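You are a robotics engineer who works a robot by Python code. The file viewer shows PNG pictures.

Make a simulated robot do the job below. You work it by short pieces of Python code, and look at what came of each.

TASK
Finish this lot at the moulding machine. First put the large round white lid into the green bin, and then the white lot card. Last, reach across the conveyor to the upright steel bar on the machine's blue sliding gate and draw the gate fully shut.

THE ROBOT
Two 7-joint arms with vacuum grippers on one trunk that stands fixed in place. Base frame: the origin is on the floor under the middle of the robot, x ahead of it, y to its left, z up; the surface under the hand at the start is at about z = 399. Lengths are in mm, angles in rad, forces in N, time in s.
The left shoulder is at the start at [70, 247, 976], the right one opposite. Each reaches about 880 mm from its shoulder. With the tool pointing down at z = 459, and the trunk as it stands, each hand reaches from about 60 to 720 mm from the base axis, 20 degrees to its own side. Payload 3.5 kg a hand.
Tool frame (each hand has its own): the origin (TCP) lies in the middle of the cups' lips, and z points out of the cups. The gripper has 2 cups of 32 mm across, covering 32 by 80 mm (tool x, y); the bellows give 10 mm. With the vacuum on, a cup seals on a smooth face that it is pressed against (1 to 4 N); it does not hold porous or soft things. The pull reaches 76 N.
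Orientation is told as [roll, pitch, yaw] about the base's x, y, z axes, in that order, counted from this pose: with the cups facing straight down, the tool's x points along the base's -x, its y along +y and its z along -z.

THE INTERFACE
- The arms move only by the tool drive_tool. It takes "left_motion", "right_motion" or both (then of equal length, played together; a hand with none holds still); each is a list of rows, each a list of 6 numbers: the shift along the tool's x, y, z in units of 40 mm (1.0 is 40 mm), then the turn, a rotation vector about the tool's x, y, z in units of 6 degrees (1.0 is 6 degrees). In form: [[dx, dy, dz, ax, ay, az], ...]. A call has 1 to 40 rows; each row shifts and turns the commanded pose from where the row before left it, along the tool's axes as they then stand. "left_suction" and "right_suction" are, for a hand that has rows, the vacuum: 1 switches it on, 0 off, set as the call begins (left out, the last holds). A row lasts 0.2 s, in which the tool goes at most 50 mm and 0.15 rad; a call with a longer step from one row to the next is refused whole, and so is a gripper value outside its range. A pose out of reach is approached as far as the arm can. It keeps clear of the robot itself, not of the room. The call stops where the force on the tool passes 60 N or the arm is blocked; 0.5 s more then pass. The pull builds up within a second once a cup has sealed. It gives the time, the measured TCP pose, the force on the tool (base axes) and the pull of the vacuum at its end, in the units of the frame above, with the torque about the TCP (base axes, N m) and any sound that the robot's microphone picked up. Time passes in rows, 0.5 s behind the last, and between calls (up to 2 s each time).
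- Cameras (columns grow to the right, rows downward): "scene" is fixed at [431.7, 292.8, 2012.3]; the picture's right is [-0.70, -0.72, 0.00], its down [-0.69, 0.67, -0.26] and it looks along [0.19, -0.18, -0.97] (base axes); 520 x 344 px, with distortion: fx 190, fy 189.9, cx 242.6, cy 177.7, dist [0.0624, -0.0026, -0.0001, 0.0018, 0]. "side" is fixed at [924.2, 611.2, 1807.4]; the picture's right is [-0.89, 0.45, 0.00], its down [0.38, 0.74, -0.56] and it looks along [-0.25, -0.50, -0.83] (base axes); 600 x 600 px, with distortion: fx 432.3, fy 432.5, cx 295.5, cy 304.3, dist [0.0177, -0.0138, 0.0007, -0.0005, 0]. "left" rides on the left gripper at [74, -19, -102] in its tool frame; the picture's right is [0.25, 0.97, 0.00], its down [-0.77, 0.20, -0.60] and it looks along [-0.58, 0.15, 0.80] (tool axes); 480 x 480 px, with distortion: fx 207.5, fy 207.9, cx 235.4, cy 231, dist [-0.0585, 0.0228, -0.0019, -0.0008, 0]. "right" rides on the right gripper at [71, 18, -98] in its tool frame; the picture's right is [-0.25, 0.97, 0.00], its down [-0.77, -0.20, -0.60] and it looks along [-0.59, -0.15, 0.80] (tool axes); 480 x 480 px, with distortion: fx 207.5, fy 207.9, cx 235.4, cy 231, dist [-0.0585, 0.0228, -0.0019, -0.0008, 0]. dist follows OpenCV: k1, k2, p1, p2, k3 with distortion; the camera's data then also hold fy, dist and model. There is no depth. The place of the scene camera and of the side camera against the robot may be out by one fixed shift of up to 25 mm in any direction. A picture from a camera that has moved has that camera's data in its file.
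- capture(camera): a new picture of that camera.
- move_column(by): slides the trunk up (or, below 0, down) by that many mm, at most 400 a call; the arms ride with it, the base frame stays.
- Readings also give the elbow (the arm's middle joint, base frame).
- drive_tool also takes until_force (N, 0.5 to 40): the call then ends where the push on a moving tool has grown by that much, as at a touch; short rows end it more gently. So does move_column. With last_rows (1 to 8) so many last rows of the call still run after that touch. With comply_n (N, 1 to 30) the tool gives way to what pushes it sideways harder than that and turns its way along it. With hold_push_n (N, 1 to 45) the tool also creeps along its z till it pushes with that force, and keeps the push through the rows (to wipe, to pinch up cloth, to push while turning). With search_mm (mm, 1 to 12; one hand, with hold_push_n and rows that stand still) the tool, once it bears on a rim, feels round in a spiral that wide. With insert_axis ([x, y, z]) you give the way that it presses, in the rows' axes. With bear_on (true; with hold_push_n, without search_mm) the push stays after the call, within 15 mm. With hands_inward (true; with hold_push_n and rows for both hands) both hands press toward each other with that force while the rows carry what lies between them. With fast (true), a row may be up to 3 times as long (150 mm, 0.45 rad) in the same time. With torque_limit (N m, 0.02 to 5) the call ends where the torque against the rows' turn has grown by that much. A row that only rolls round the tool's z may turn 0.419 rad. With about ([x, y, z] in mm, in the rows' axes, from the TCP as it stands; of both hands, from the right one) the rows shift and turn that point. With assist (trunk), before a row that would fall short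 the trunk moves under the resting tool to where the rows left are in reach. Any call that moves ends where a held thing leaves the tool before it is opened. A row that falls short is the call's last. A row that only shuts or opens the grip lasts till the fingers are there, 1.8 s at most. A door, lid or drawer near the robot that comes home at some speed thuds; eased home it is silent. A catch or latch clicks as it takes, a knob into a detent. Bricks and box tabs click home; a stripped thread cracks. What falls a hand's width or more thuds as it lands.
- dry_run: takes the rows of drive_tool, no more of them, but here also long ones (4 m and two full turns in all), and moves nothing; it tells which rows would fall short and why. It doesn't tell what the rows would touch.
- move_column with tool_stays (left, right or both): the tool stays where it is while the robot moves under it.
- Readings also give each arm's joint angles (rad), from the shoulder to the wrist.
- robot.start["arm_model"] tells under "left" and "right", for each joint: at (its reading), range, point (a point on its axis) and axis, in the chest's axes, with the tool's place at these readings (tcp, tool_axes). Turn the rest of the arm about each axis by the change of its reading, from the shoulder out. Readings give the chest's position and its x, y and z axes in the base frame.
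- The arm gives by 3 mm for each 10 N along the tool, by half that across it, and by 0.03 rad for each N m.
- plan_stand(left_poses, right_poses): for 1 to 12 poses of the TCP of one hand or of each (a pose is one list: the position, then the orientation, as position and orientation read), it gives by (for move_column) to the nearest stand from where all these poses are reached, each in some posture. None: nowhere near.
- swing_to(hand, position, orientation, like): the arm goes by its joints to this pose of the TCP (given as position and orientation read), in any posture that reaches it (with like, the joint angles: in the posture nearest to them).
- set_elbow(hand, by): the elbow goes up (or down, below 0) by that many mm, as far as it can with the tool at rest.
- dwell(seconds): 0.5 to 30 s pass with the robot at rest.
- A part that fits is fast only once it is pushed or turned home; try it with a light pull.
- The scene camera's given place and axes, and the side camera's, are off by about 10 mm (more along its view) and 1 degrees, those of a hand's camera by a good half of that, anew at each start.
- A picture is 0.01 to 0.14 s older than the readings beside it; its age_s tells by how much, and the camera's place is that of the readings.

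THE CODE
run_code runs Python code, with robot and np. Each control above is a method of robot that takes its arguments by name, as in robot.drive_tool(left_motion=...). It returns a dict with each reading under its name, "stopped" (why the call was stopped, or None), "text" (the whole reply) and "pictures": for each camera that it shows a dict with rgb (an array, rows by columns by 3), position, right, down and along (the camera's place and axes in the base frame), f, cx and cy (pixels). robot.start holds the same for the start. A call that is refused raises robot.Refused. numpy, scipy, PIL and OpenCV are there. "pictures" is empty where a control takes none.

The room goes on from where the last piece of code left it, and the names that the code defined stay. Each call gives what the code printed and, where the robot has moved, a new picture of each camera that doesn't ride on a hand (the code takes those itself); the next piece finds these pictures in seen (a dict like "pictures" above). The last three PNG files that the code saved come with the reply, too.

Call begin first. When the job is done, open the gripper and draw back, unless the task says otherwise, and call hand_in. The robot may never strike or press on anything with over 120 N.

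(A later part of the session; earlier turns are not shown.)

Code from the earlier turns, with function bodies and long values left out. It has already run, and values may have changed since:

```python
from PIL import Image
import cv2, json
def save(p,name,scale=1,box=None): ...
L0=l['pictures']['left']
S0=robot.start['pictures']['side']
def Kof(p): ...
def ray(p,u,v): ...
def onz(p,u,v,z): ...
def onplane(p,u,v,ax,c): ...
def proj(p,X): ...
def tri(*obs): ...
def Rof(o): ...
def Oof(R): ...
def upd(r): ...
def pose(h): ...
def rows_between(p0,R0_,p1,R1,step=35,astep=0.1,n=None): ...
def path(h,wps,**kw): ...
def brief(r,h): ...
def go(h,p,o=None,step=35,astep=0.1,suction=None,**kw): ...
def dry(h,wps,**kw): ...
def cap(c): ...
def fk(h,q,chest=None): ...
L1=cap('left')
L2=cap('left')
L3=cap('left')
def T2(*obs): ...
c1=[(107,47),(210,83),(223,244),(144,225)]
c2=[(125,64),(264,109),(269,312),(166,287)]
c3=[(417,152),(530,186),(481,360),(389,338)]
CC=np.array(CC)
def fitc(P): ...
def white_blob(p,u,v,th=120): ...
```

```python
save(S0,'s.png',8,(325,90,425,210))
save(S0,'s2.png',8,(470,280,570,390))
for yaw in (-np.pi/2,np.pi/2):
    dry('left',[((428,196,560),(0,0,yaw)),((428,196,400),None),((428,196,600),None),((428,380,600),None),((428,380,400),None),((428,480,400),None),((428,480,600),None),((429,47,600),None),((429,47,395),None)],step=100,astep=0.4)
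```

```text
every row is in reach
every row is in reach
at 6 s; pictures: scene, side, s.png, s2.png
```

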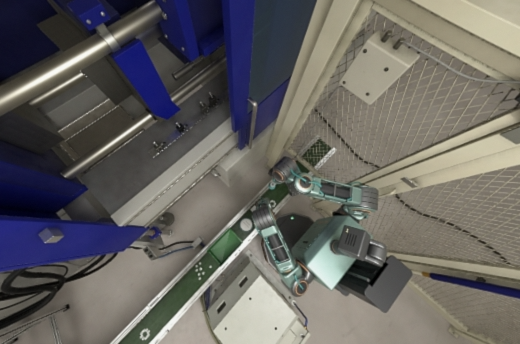

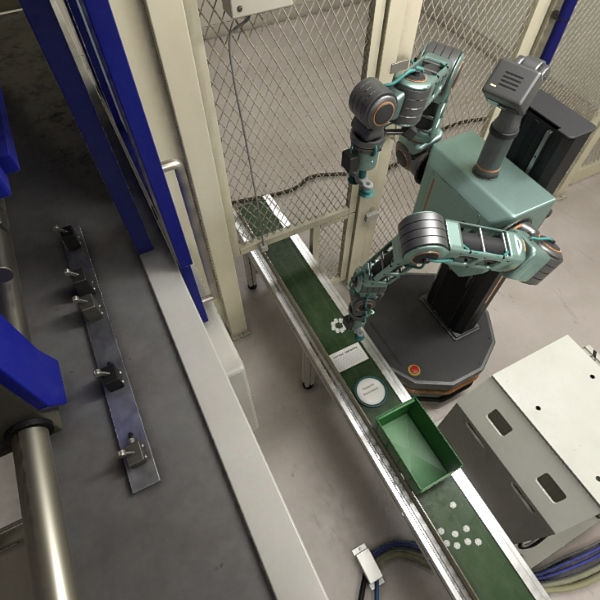

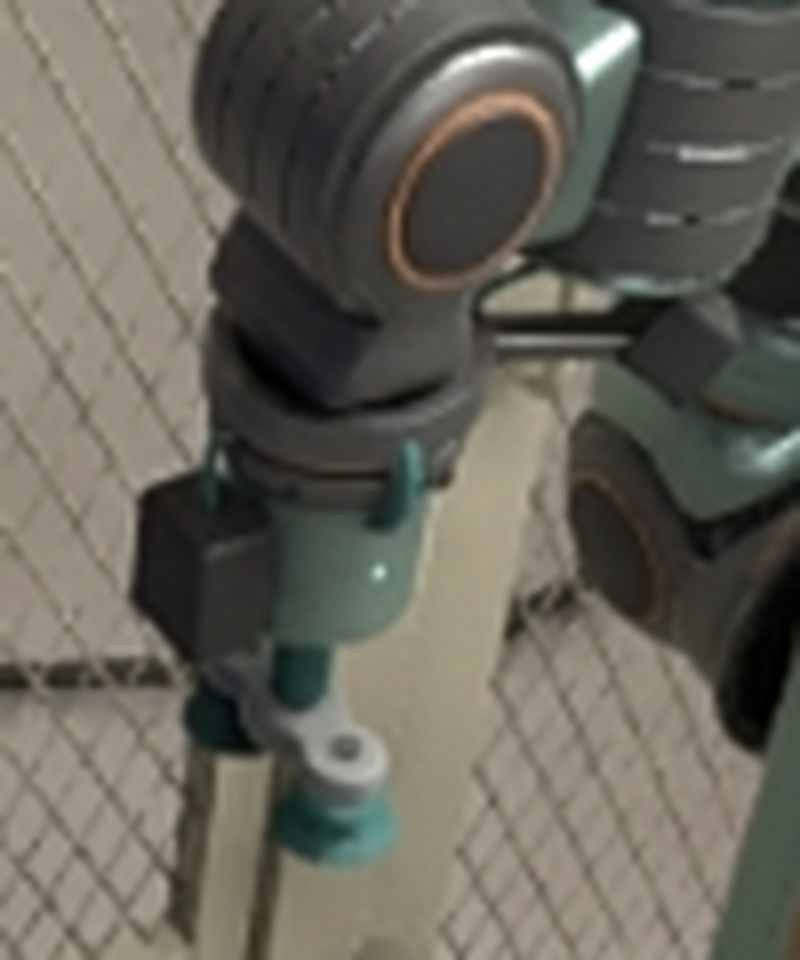

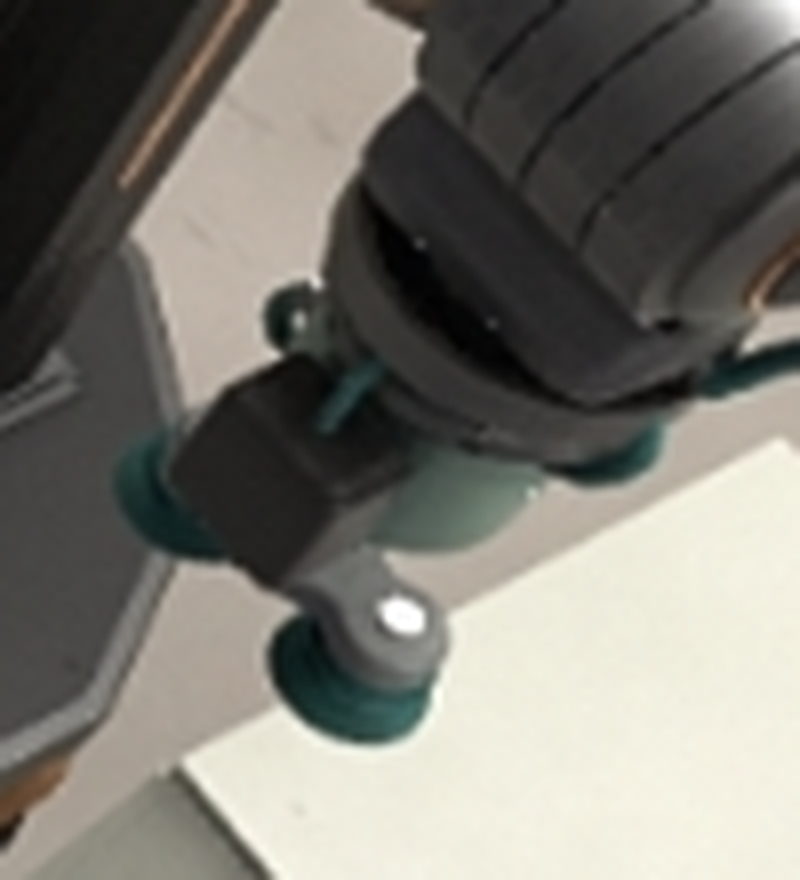

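```python
go('left',(428.5,196,560),(0,0,0))
go('left',(428.5,196,450),(0,0,0),step=20)
L4=cap('left');save(L4,'l.png',2)
for z in (400,404,408):
    print(z,fitc(np.array([onz(L4,a,b,z) for a,b in white_blob(L4,*proj(L4,(420,196,404))[0],90)])))
p,R=pose('left')
print(proj(L4,[p+R@np.array(v) for v in([0,24,0],[0,-24,0],[16,24,0],[16,-24,0],[0,40,0],[0,-40,0])])*2)
```

```text
left t 7.4 stop None pos [429.1, 196.9, 559.5] ori [-0.004, 0.001, -0.001] F [0.1, 0.6, 0.3] M [-0.01, 0.03, 0.01] pull 0.1 q [1.95, 0.009, 0.185, 1.993, 0.171, 0.037, 0.066] elb [416.4, 243.4, 1080.2]
   > left joints allow a turn about the tool's z of: [3.142, -3.142]
left t 9.0 stop None pos [428.8, 194.5, 450.6] ori [-0.003, 0.001, -0.001] F [0.5, -0.1, 0.4] M [0.0, 0.02, 0.0] pull 0.0 q [1.644, -0.019, 0.157, 1.733, 0.152, 0.086, 0.044] elb [428.4, 237.4, 971.7]
   > left joints allow a turn about the tool's z of: [3.316, -3.491]
400 (array([407.1, 179.3]), np.float64(26.0))
404 (array([405.7, 179.3]), np.float64(25.4))
408 (array([404.3, 179.2]), np.float64(24.7))
[[540.29934788 475.90003219]
 [389.5793118  444.08419619]
 [559.29232758 435.06417184]
 [397.64315993 398.07426708]
 [586.50190877 485.61510087]
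 [335.80178413 432.68620461]]
at 9 s; pictures: scene, side, l.png
```

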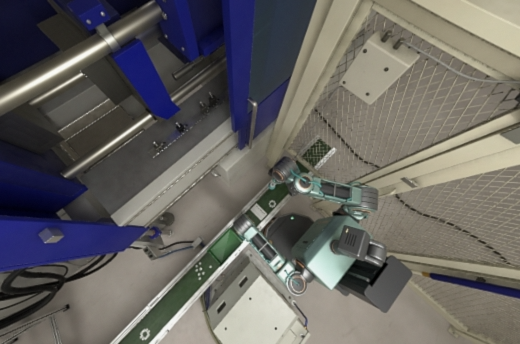

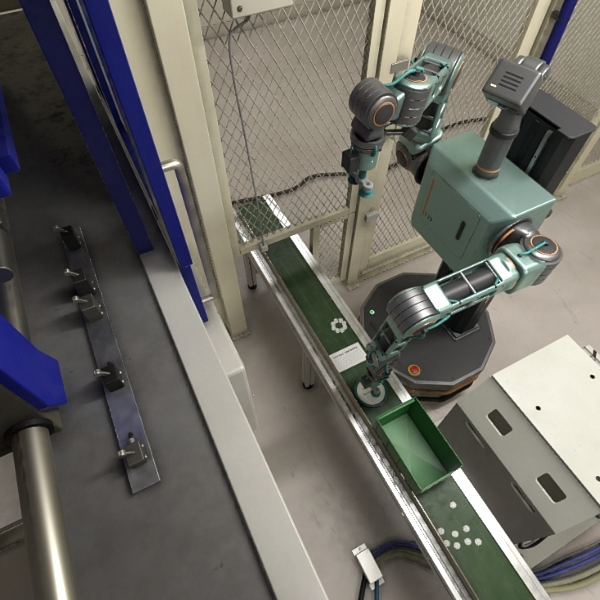

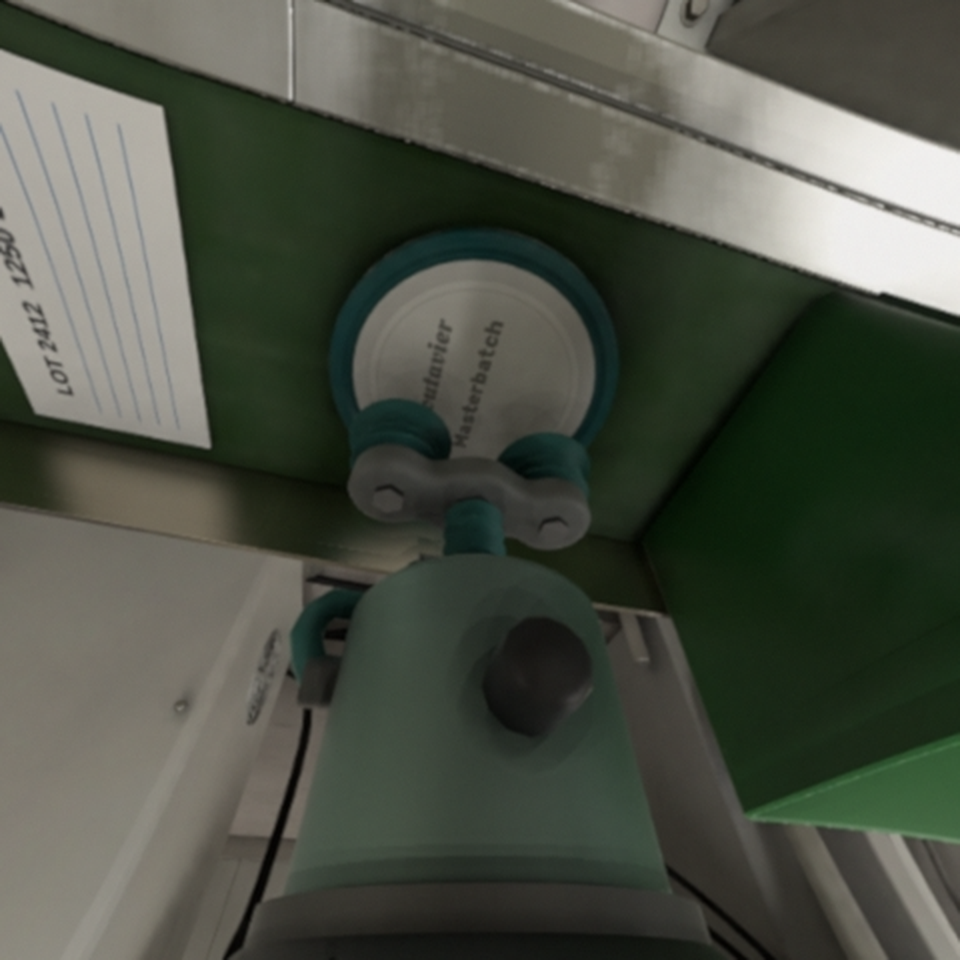

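```python
def P2(p,pts,z): return np.array([onz(p,(u+.5)/2-.5,(v+.5)/2-.5,z) for u,v in pts])
for z in (402,405,408,411):
    print(z,fitc(P2(L4,[(353,360),(475,259),(596,372),(388,291),(556,289),(576,432),(359,405)],z)))
print(P2(L4,[(163,106),(211,448),(35,414)],399.5))
from PIL import ImageDraw
def overlay(p,curves,name,scale=2,box=None):
    im=Image.fromarray(p['rgb']).resize((p['rgb'].shape[1]*scale,p['rgb'].shape[0]*scale),Image.LANCZOS);d=ImageDraw.Draw(im)
    for c in curves:
        q=(proj(p,c)+.5)*scale-.5
        d.line([tuple(x) for x in q],fill=(255,0,0),width=1)
    if box: im=im.crop([b*scale for b in box])
    im.save(name)
t=np.linspace(0,2*np.pi,40)
def cups(p,R): return [np.array([p+R@np.array([16*np.cos(a),s*24+16*np.sin(a),0]) for a in t]) for s in(-1,1)]
overlay(L4,cups(p,R)+[np.c_[428.5+47*np.cos(t),196+47*np.sin(t),405+0*t]],'l.png',5,(150,100,330,290))
```

```text
402 (array([428.6, 196.6]), np.float64(48.5))
405 (array([427.2, 196.2]), np.float64(47.5))
408 (array([425.7, 195.8]), np.float64(46.6))
411 (array([424.2, 195.4]), np.float64(45.6))
[[365.25786421  87.15367921 399.5       ]
 [489.21881354  87.0878213  399.5       ]
 [490.37060762  11.86258844 399.5       ]]
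at 9 s; pictures: l.png
```

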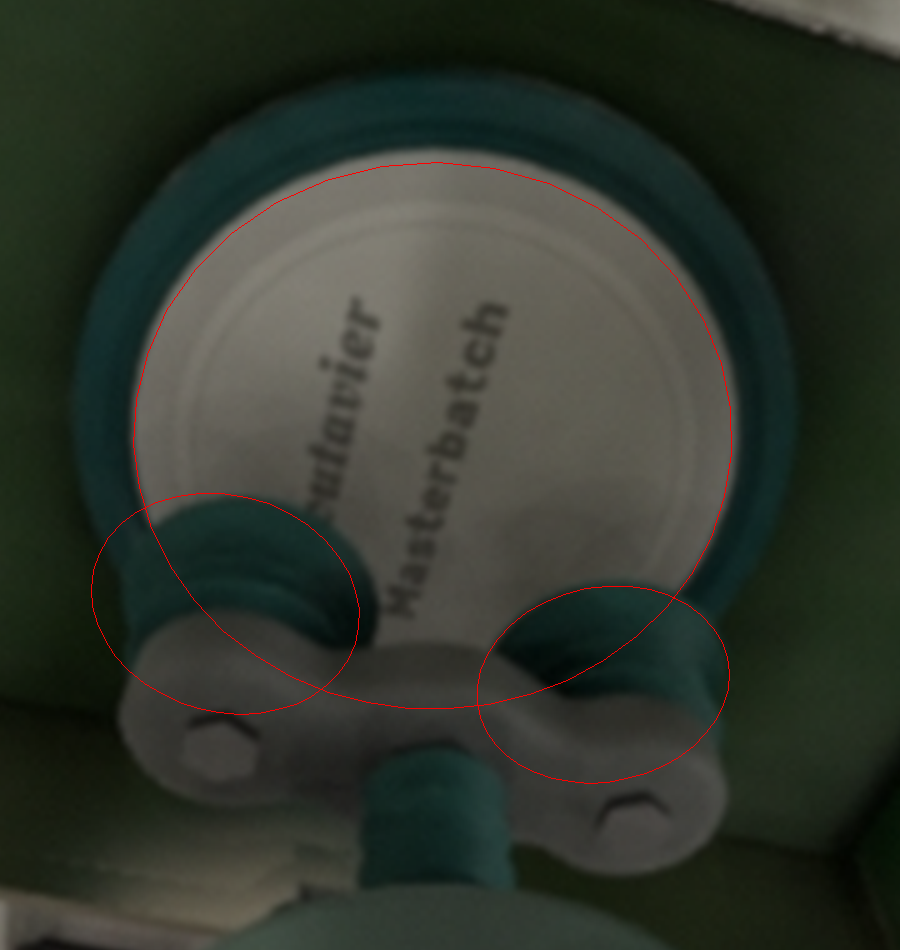

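```python
go('left',(427.5,194.3,422),(0,0,0),step=10)
r=go('left',(427.5,194.3,394),(0,0,0),step=2,until_force=4,suction=1)
r=upd(robot.dwell(seconds=1.0));brief(r,'left')
save(cap('left'),'l.png',2)
```

```text
left t 9.9 stop None pos [427.4, 194.8, 420.6] ori [0.001, -0.002, -0.001] F [0.0, -0.1, -0.2] M [0.01, 0.0, 0.02] pull 0.1 q [1.566, -0.026, 0.148, 1.658, 0.152, 0.096, 0.04] elb [428.0, 230.7, 942.6]
   > left joints allow a turn about the tool's z of: [3.316, -3.491]
left t 12.1 stop stopped in row 9 (left hand): the force on the tool changed by as much as was asked; the commanded pose now lies on the row's line, as far along as the tool got pos [426.8, 195.1, 409.7] ori [0.001, -0.002, -0.001] F [-0.2, 0.7, 0.6] M [-0.05, 0.03, 0.02] pull 75.4 q [1.532, -0.028, 0.145, 1.62, 0.148, 0.091, 0.035] elb [424.1, 234.3, 932.7]
   > left joints allow a turn about the tool's z of: [3.316, -3.665]
   > stopped in row 9 (left hand): the force on the tool changed by as much as was asked; the commanded pose now lies on the row's line, as far along as the tool got
left t 13.1 stop None pos [426.9, 195.0, 409.6] ori [0.001, -0.002, -0.001] F [-0.1, 0.7, 0.7] M [-0.01, 0.02, -0.01] pull 75.9 q [1.532, -0.028, 0.145, 1.62, 0.148, 0.091, 0.035] elb [424.1, 234.3, 932.7]
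at 13 s; pictures: scene, side, l.png
```

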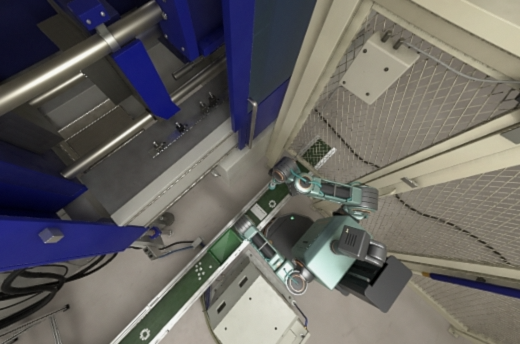

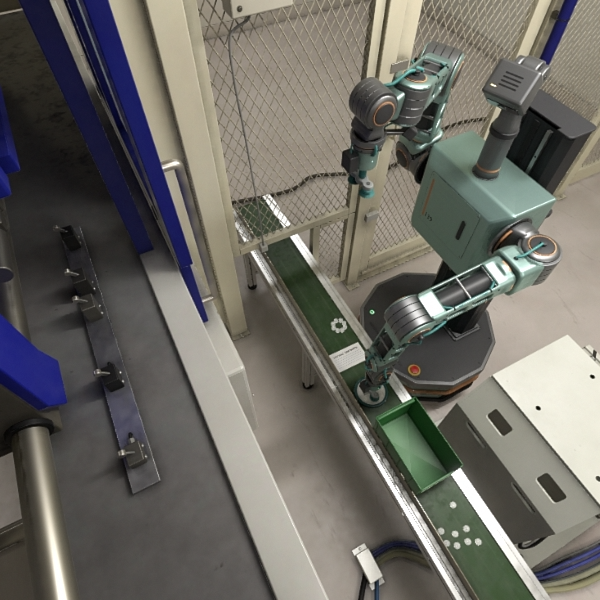

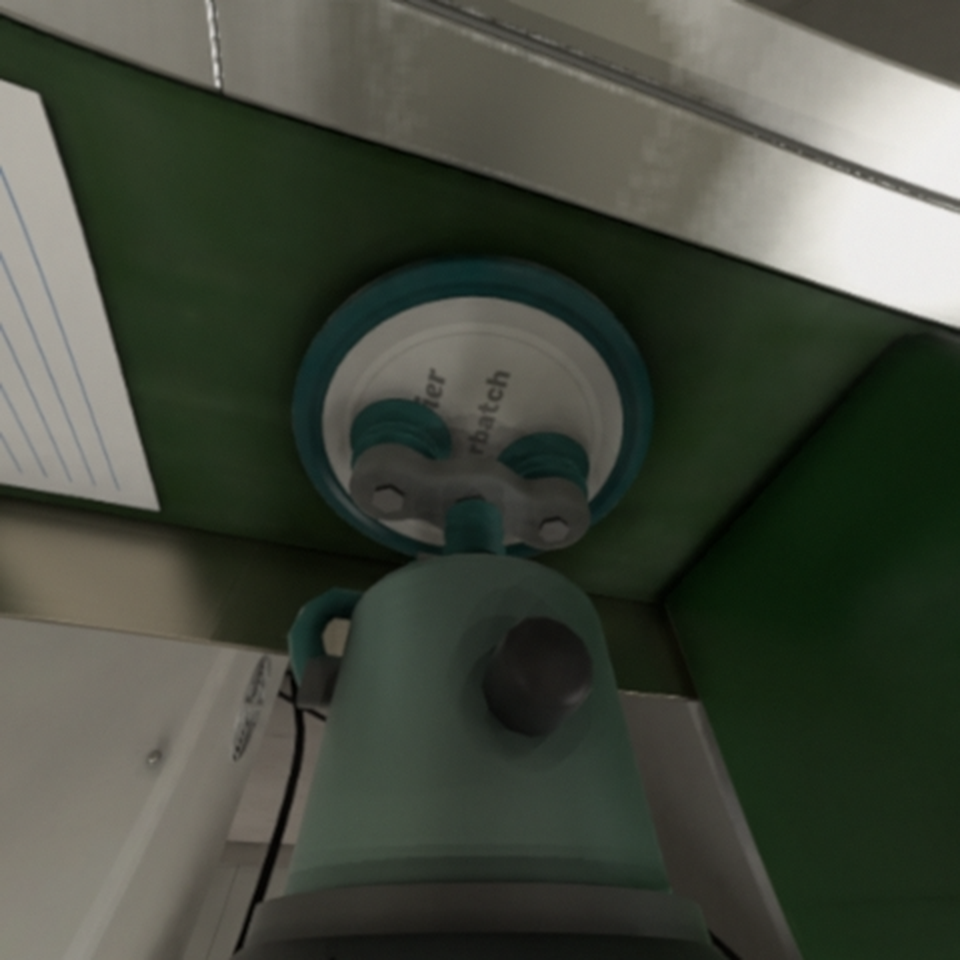

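```python
go('left',(427,195,440),(0,0,0),step=8)
go('left',(427,195,580),(0,0,0),step=25)
go('left',(428,300,590),(0,0,np.pi/2),step=25,astep=0.1)
go('left',(428,445,580),(0,0,np.pi/2),step=25)
L5=cap('left');save(L5,'l.png',2)
```

```text
left t 14.3 stop None pos [426.3, 194.6, 439.7] ori [0.001, -0.002, -0.001] F [0.0, -0.6, 0.3] M [0.01, -0.01, 0.02] pull 75.4 q [1.616, -0.026, 0.154, 1.71, 0.155, 0.096, 0.047] elb [427.8, 233.7, 960.8]
   > left joints allow a turn about the tool's z of: [3.316, -3.491]
left t 16.0 stop None pos [427.5, 195.7, 578.6] ori [0.001, 0.004, 0.007] F [-0.9, -0.5, -0.9] M [0.0, 0.0, -0.01] pull 75.3 q [2.007, 0.003, 0.194, 2.028, 0.18, 0.009, 0.091] elb [406.6, 242.2, 1099.4]
   > left joints allow a turn about the tool's z of: [3.142, -3.142]
left t 19.5 stop None pos [428.9, 299.4, 591.5] ori [-0.002, -0.001, 1.572] F [-0.4, 0.4, -0.9] M [0.01, 0.0, 0.01] pull 75.7 q [2.046, 0.37, 0.173, 2.049, 0.323, 0.014, 1.323] elb [384.5, 372.6, 1101.5]
   > left joints allow a turn about the tool's z of: [4.538, -1.745]
left t 21.2 stop None pos [429.8, 445.8, 578.2] ori [-0.002, -0.002, 1.569] F [-0.3, 0.3, -0.2] M [0.01, 0.02, 0.02] pull 75.8 q [2.079, 0.606, -0.072, 1.873, 0.215, -0.113, 0.969] elb [341.4, 453.7, 1092.5]
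   > left joints allow a turn about the tool's z of: [4.363, -2.269]
at 21 s; pictures: scene, side, l.png
```

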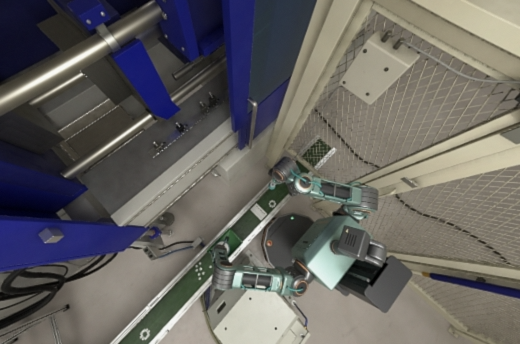

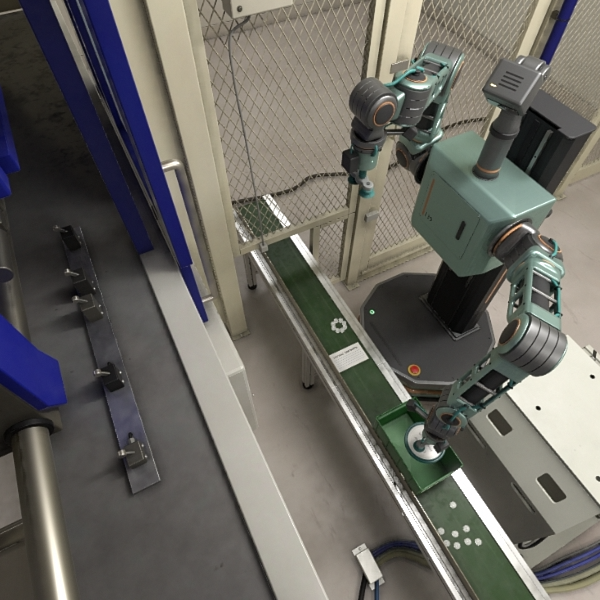

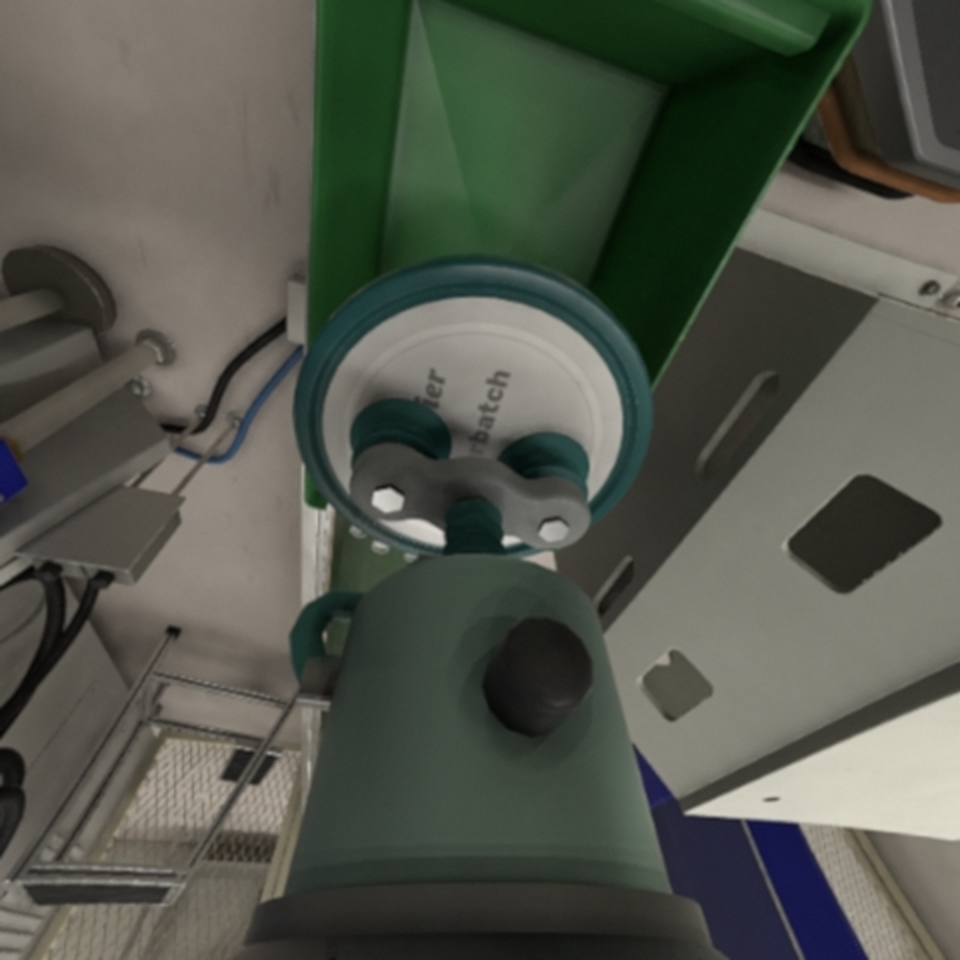

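```python
print('far wall top',P2(L5,[(317,10),(312,150),(308,300),(305,500)],517))
print('near wall top',P2(L5,[(868,15),(790,155),(740,235),(655,383)],517))
print('floor',P2(L5,[(418,3),(668,90),(382,270),(592,282)],402))
print('lid outer', fitc(P2(L5,[(294,410),(475,256),(653,410),(340,312),(610,312),(330,505)],570)))
print('lid white', fitc(P2(L5,[(323,410),(475,297),(624,415),(365,335),(585,335),(345,490)],574)))
print('lip',P2(L5,[(790,52),(830,15),(660,2)],505))
```

```text
far wall top [[497.82124597 351.67976155 517.        ]
 [498.40868037 383.89036678 517.        ]
 [498.21487756 432.78154866 517.        ]
 [497.62175253 540.89554048 517.        ]]
near wall top [[349.18009184 315.64460087 517.        ]
 [347.52878863 345.53918958 517.        ]
 [348.95352995 369.88274723 517.        ]
 [349.65618836 430.59901639 517.        ]]
floor [[486.92238985 323.24808414 402.        ]
 [357.33495335 320.56093197 402.        ]
 [488.13230076 444.74329949 402.        ]
 [356.61340079 417.78103684 402.        ]]
lid outer (array([427.4, 449.2]), np.float64(58.3))
lid white (array([428.1, 446.4]), np.float64(47.5))
lip [[358.52230322 322.52002559 505.        ]
 [352.76630813 313.7948288  505.        ]
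 [403.1786769  323.14476973 505.        ]]
at 21 s; pictures: none, as the robot has not moved
```

```python
go('left',(425.5,450,545),(0,0,np.pi/2),step=15)
go('left',(425.5,450,515),(0,0,np.pi/2),step=5,until_force=3)
L6=cap('left');save(L6,'l.png',2)
```

```text
left t 22.2 stop None pos [423.7, 451.4, 546.9] ori [0.007, 0.003, 1.572] F [0.4, 0.5, -0.1] M [-0.01, -0.02, 0.04] pull 75.3 q [1.976, 0.62, -0.049, 1.815, 0.185, -0.093, 0.958] elb [348.2, 454.0, 1064.3]
   > left joints allow a turn about the tool's z of: [4.538, -2.269]
left t 24.0 stop None pos [426.6, 447.1, 513.7] ori [-0.001, -0.003, 1.569] F [0.1, 0.6, -0.5] M [0.0, -0.01, -0.02] pull 76.1 q [1.868, 0.609, -0.007, 1.749, 0.162, -0.065, 0.969] elb [356.9, 451.9, 1033.2]
   > left joints allow a turn about the tool's z of: [4.712, -2.269]
at 24 s; pictures: scene, side, l.png
```

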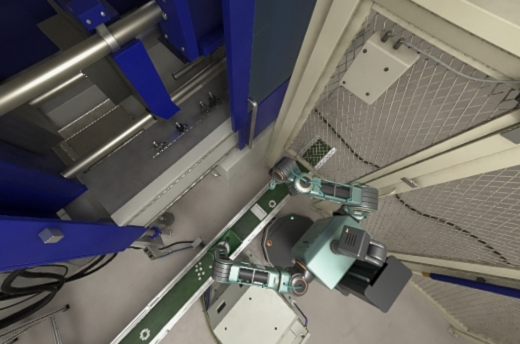

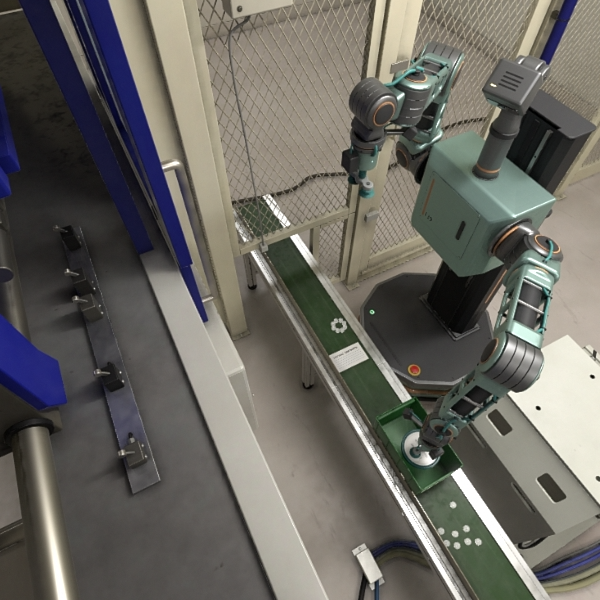

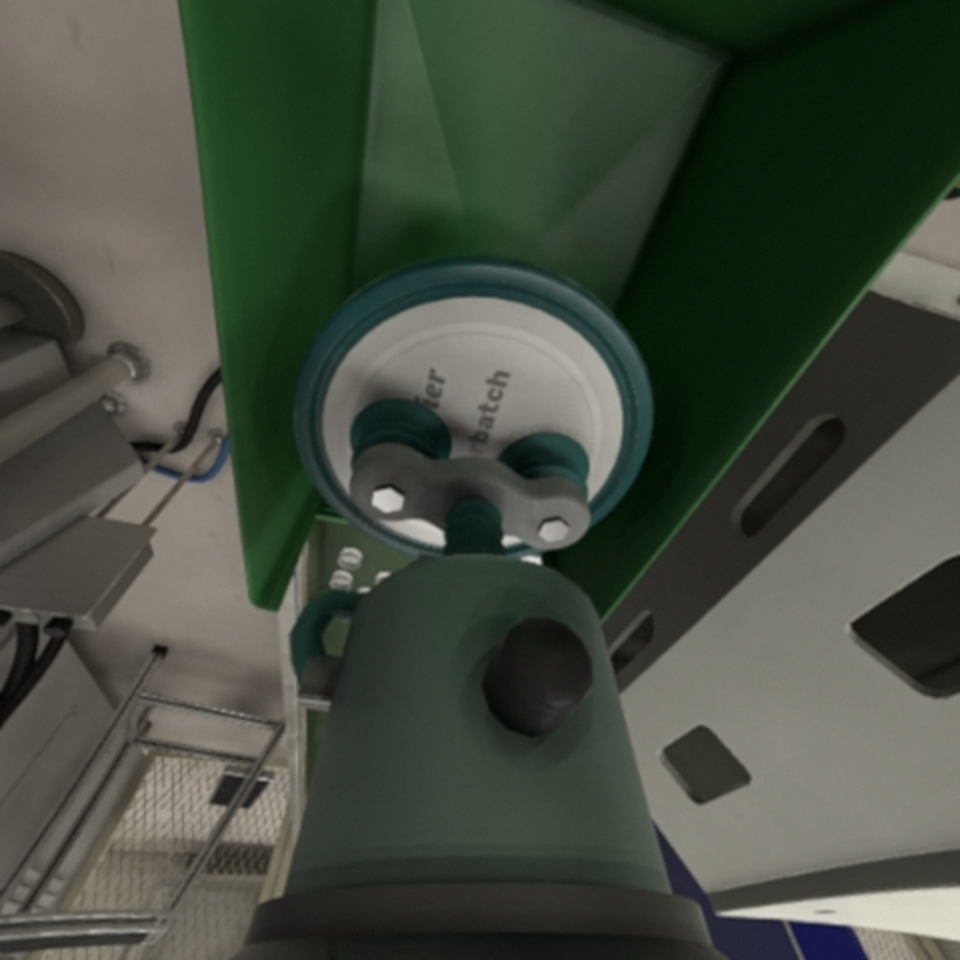

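```python
print('far wall top',P2(L6,[(181,10),(215,290),(249,598)],517))
print('near wall top',P2(L6,[(955,180),(868,290),(605,615)],517))
print('floor',P2(L6,[(376,20),(352,280),(728,60),(618,305)],402))
r=go('left',(426,449,432),(0,0,np.pi/2),step=5,until_force=3)
save(cap('left'),'l.png',2)
```

```text
far wall top [[496.22518617 367.7627556  517.        ]
 [495.82283507 413.16413081 517.        ]
 [496.03304897 536.77725796 517.        ]]
near wall top [[349.99143773 353.32699428 517.        ]
 [349.06435728 374.17595546 517.        ]
 [350.75397409 510.17236247 517.        ]]
floor [[488.46427663 344.69878836 402.        ]
 [488.687722   437.62671477 402.        ]
 [357.89027947 321.08364683 402.        ]
 [357.25812301 415.30438982 402.        ]]
left t 27.8 stop None pos [426.9, 449.7, 431.4] ori [-0.006, 0.005, 1.571] F [0.4, -0.1, 0.2] M [0.02, 0.03, -0.01] pull 75.7 q [1.595, 0.588, 0.084, 1.531, 0.091, -0.058, 0.979] elb [368.7, 443.7, 953.7]
   > left joints allow a turn about the tool's z of: [5.236, -2.443]
at 28 s; pictures: scene, side, l.png
```

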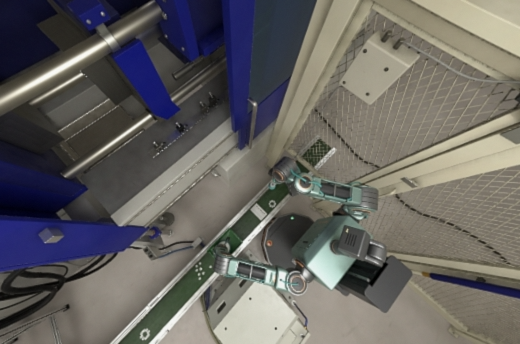

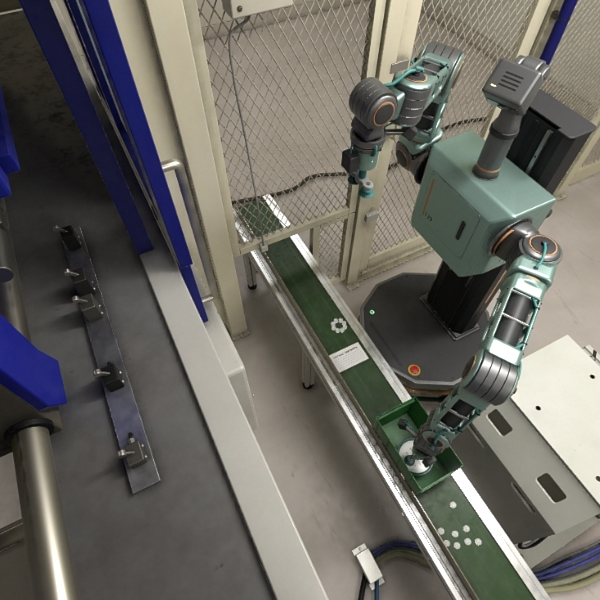

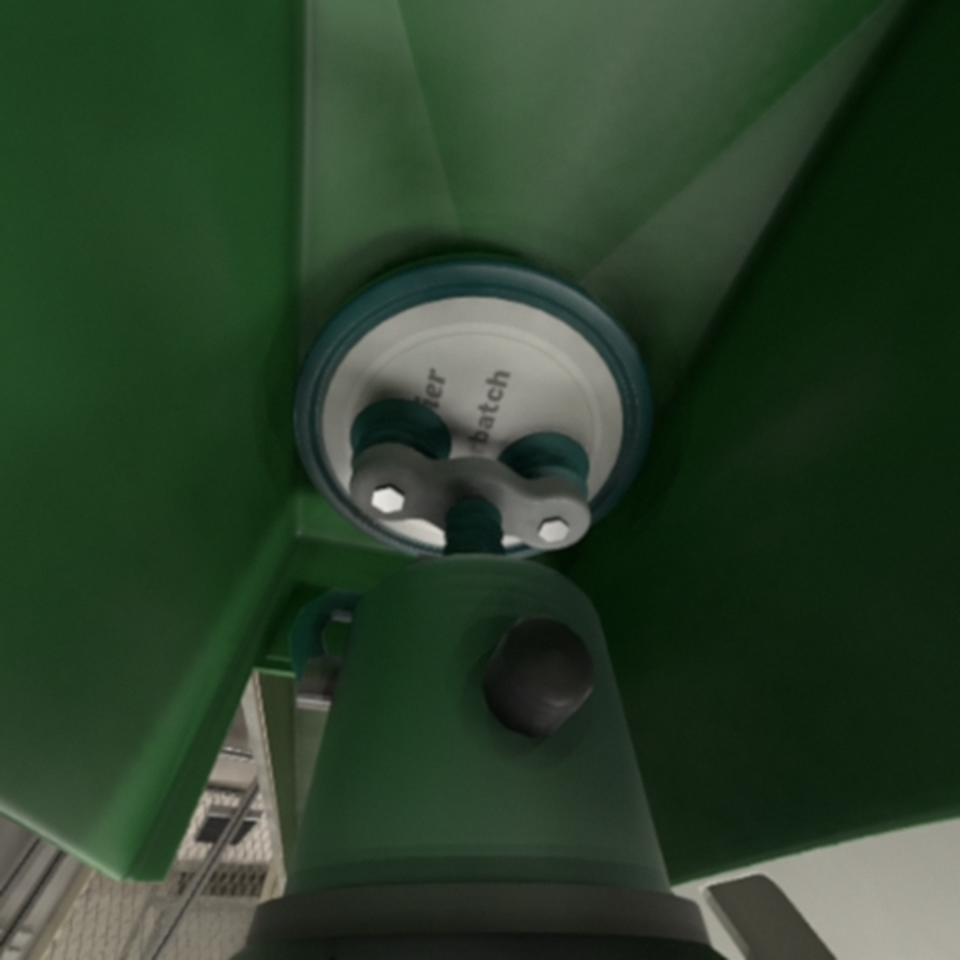

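```python
r=go('left',(425.5,450,403),(0,0,np.pi/2),step=1.5,until_force=3)
r=upd(robot.dwell(seconds=0.6));brief(r,'left')
save(cap('left'),'l.png',2)
```

```text
left t 31.3 stop stopped in row 15 (left hand): the force on the tool changed by as much as was asked; the commanded pose now lies on the row's line, as far along as the tool got pos [424.4, 448.7, 413.6] ori [-0.001, -0.004, 1.57] F [0.4, 0.5, -0.2] M [-0.02, -0.03, 0.0] pull 75.7 q [1.531, 0.572, 0.103, 1.475, 0.084, -0.061, 0.99] elb [368.8, 438.2, 933.8]
   > left joints allow a turn about the tool's z of: [5.585, -2.443]
   > stopped in row 15 (left hand): the force on the tool changed by as much as was asked; the commanded pose now lies on the row's line, as far along as the tool got
left t 31.9 stop None pos [424.5, 448.7, 413.6] ori [-0.001, -0.002, 1.57] F [0.0, 0.4, 0.2] M [-0.01, -0.05, -0.01] pull 75.7 q [1.531, 0.572, 0.103, 1.475, 0.084, -0.061, 0.988] elb [368.8, 438.2, 933.8]
at 32 s; pictures: scene, side, l.png
```

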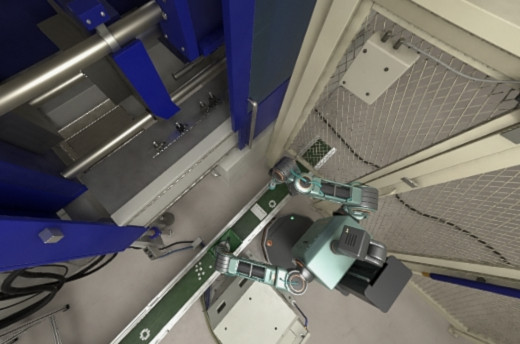

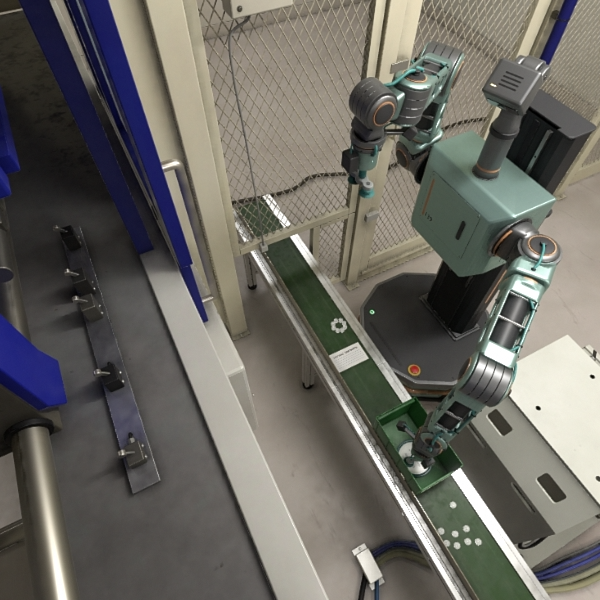

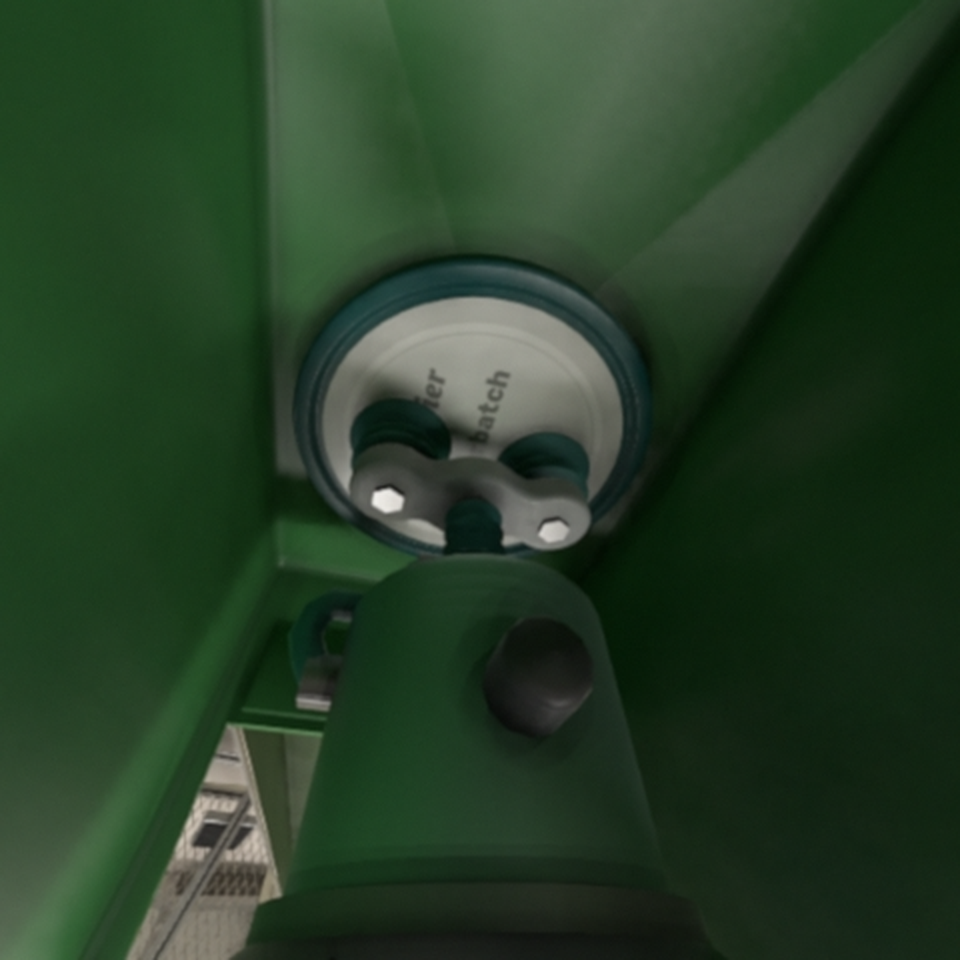

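```python
r=upd(robot.drive_tool(left_motion=[[0]*6]*4,left_suction=0));brief(r,'left')
go('left',(424.5,448.7,435),(0,0,np.pi/2),step=5)
go('left',(425,449,580),(0,0,np.pi/2),step=20)
L7=cap('left');save(L7,'l.png',2)
```

```text
left t 33.3 stop None pos [425.2, 449.4, 412.4] ori [-0.001, -0.002, 1.57] F [0.2, 0.3, -0.2] M [0.01, -0.03, 0.04] pull 0.1 q [1.531, 0.572, 0.103, 1.473, 0.084, -0.063, 0.988] elb [368.8, 438.2, 933.8]
   > left joints allow a turn about the tool's z of: [5.585, -2.443]
left t 34.7 stop None pos [425.1, 448.6, 434.8] ori [-0.001, -0.004, 1.57] F [-0.8, -0.5, -0.5] M [-0.02, 0.01, 0.0] pull 0.1 q [1.606, 0.586, 0.08, 1.545, 0.101, -0.054, 0.981] elb [370.2, 444.8, 955.8]
   > left joints allow a turn about the tool's z of: [5.236, -2.443]
left t 36.8 stop None pos [424.1, 450.7, 579.6] ori [0.003, 0.004, 1.569] F [0.7, -0.6, -0.3] M [-0.02, 0.0, -0.03] pull 0.0 q [2.086, 0.621, -0.08, 1.871, 0.22, -0.124, 0.951] elb [338.2, 456.5, 1092.3]
   > left joints allow a turn about the tool's z of: [4.363, -2.269]
at 37 s; pictures: scene, side, l.png
```

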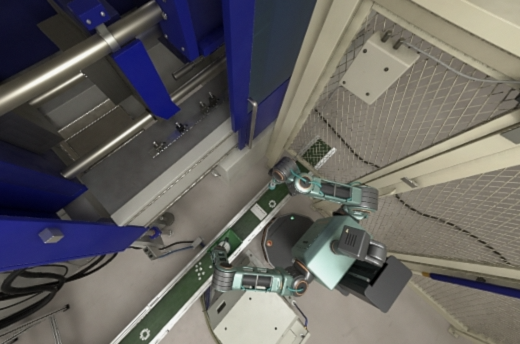

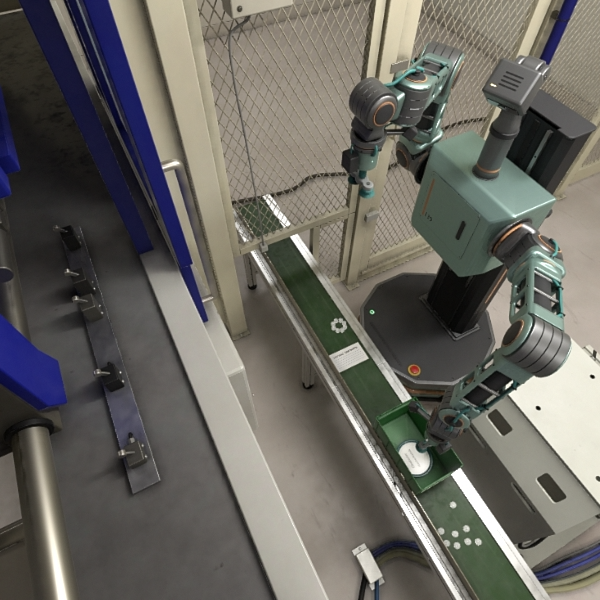

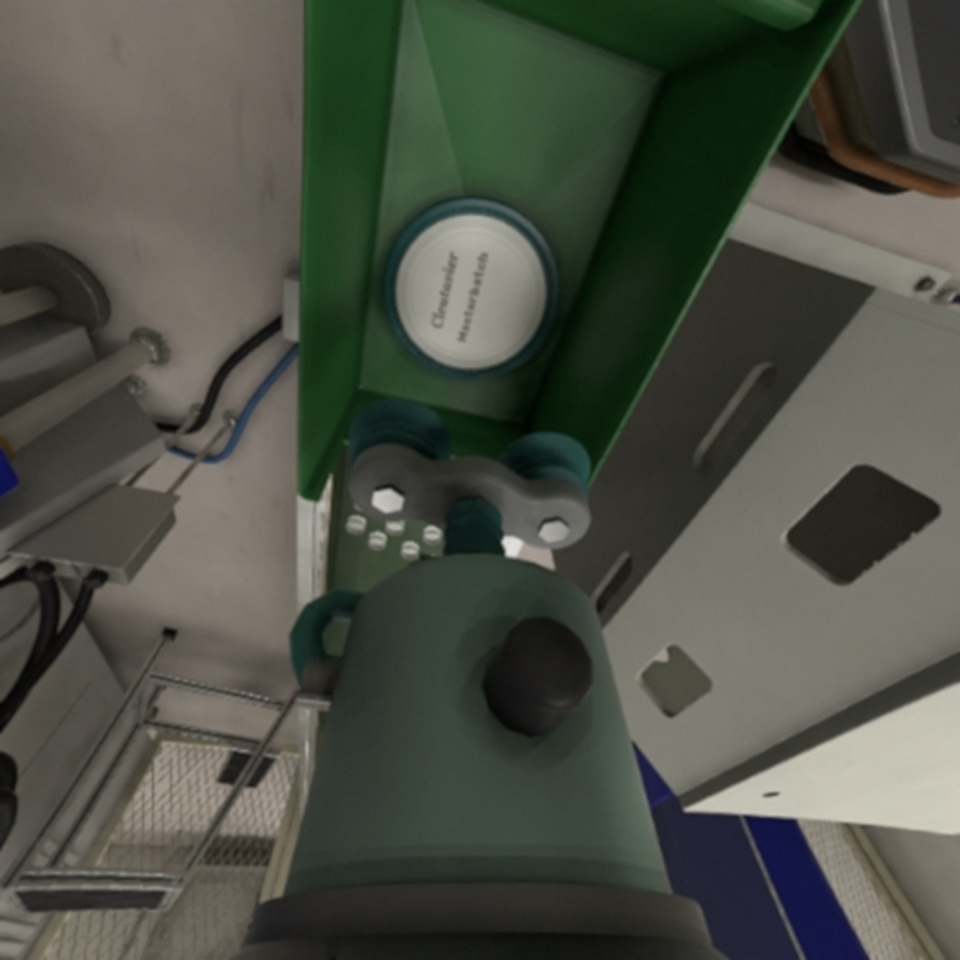

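```python
al=np.radians(-50)
go('left',(428,200,590),(0,0,0.3),step=30)
go('left',(428,47,540),(0,0,al),step=30)
go('left',(428,47,440),(0,0,al),step=15)
L8=cap('left');save(L8,'l.png',2)
```

```text
left t 39.8 stop None pos [428.8, 198.4, 590.6] ori [0.002, 0.0, 0.305] F [-0.3, 0.4, -0.4] M [0.01, 0.02, -0.01] pull 0.1 q [2.037, 0.038, 0.215, 2.049, 0.209, 0.003, 0.37] elb [403.4, 256.0, 1109.0]
   > left joints allow a turn about the tool's z of: [3.491, -2.793]
left t 42.7 stop None pos [430.2, 47.7, 540.6] ori [-0.004, -0.003, -0.87] F [0.0, -0.7, -0.8] M [0.03, 0.01, 0.01] pull 0.1 q [1.843, -0.22, 0.454, 1.791, 0.374, -0.061, -0.557] elb [412.0, 155.7, 1043.6]
   > left joints allow a turn about the tool's z of: [1.222, -4.014]
left t 44.5 stop None pos [428.6, 47.5, 440.9] ori [0.002, -0.002, -0.875] F [0.6, -0.8, 0.2] M [-0.01, 0.03, 0.01] pull 0.0 q [1.555, -0.223, 0.412, 1.543, 0.417, -0.007, -0.665] elb [416.2, 153.6, 945.3]
   > left joints allow a turn about the tool's z of: [2.443, -4.363]
at 44 s; pictures: scene, side, l.png
```

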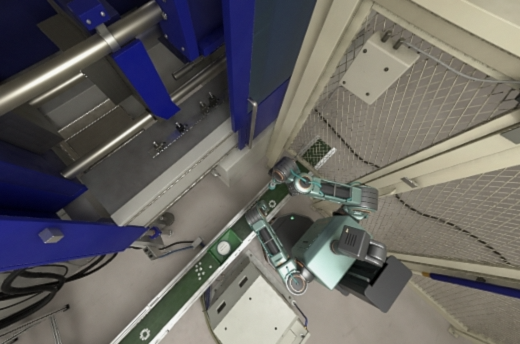

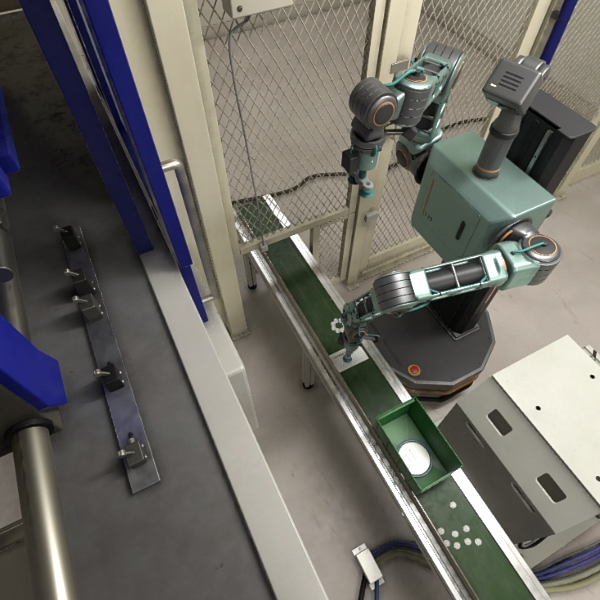

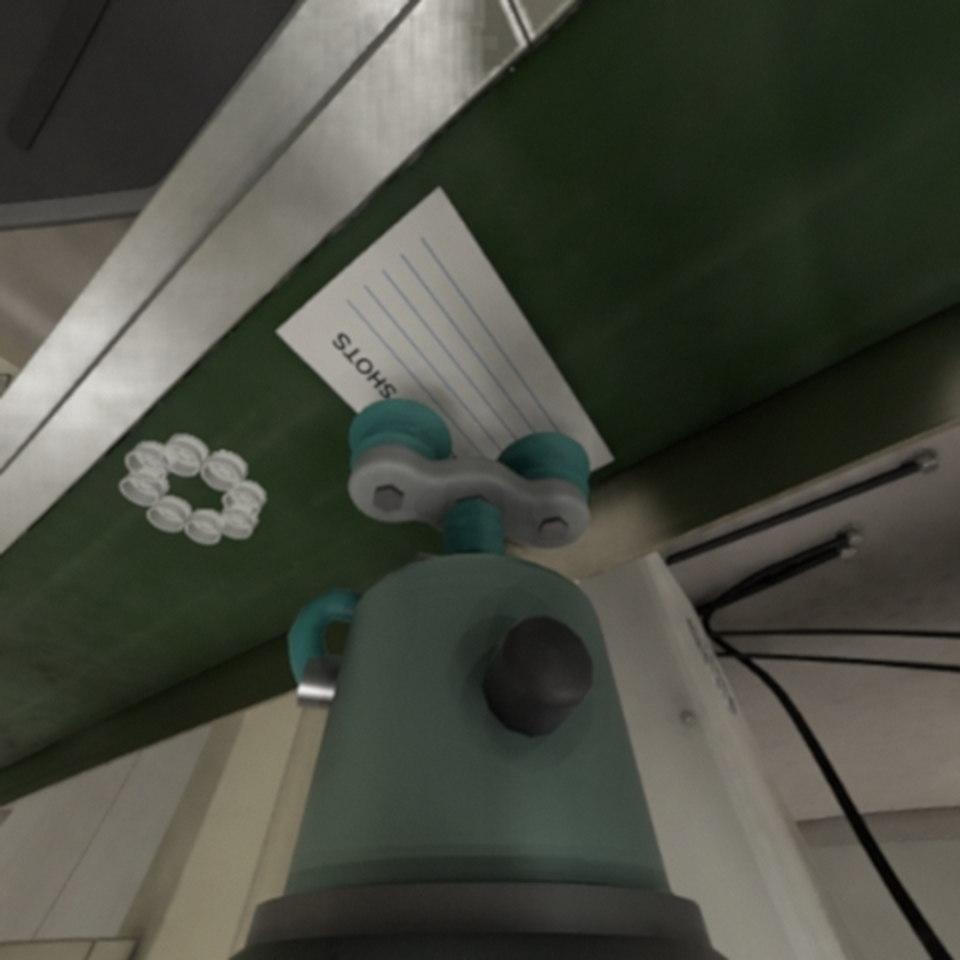

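```python
c=P2(L8,[(276,331),(440,186),(613,459)],398.5);print(c,(c[0]+c[2])/2)
ctr=(c[0]+c[2])/2-1.8*np.array(L8['right']);print(ctr)
go('left',(ctr[0],ctr[1],412),(0,0,al),step=10)
r=go('left',(ctr[0],ctr[1],386),(0,0,al),step=1.5,until_force=4,suction=1)
r=upd(robot.dwell(seconds=1.0));brief(r,'left')
save(cap('left'),'l.png',2)
```

```text
[[365.17238662   6.1551022  398.5       ]
 [365.31568068  80.13828176 398.5       ]
 [487.73532491  79.69385484 398.5       ]] [426.45385577  42.92447852 398.5       ]
[425.40517577  41.46161852 398.49784   ]
left t 45.6 stop None pos [424.2, 40.8, 409.4] ori [0.002, -0.002, -0.875] F [0.4, -0.2, -0.2] M [-0.02, 0.01, 0.02] pull 0.1 q [1.47, -0.248, 0.386, 1.447, 0.41, -0.012, -0.675] elb [407.2, 145.6, 911.1]
   > left joints allow a turn about the tool's z of: [2.443, -5.061]
left t 47.8 stop stopped in row 8 (left hand): the force on the tool changed by as much as was asked; the commanded pose now lies on the row's line, as far along as the tool got pos [425.2, 42.4, 402.1] ori [0.002, -0.002, -0.875] F [0.2, 0.4, -0.4] M [0.0, 0.06, -0.05] pull 10.9 q [1.447, -0.25, 0.374, 1.417, 0.401, -0.017, -0.684] elb [407.4, 147.2, 904.3]
   > left joints allow a turn about the tool's z of: [2.443, -5.061]
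   > stopped in row 8 (left hand): the force on the tool changed by as much as was asked; the commanded pose now lies on the row's line, as far along as the tool got
left t 48.8 stop None pos [424.1, 42.1, 401.9] ori [0.002, -0.002, -0.875] F [-0.6, -1.2, 0.5] M [0.01, 0.0, 0.03] pull 11.3 q [1.447, -0.25, 0.374, 1.421, 0.401, -0.016, -0.684] elb [404.3, 148.0, 902.3]
at 49 s; pictures: scene, side, l.png
```

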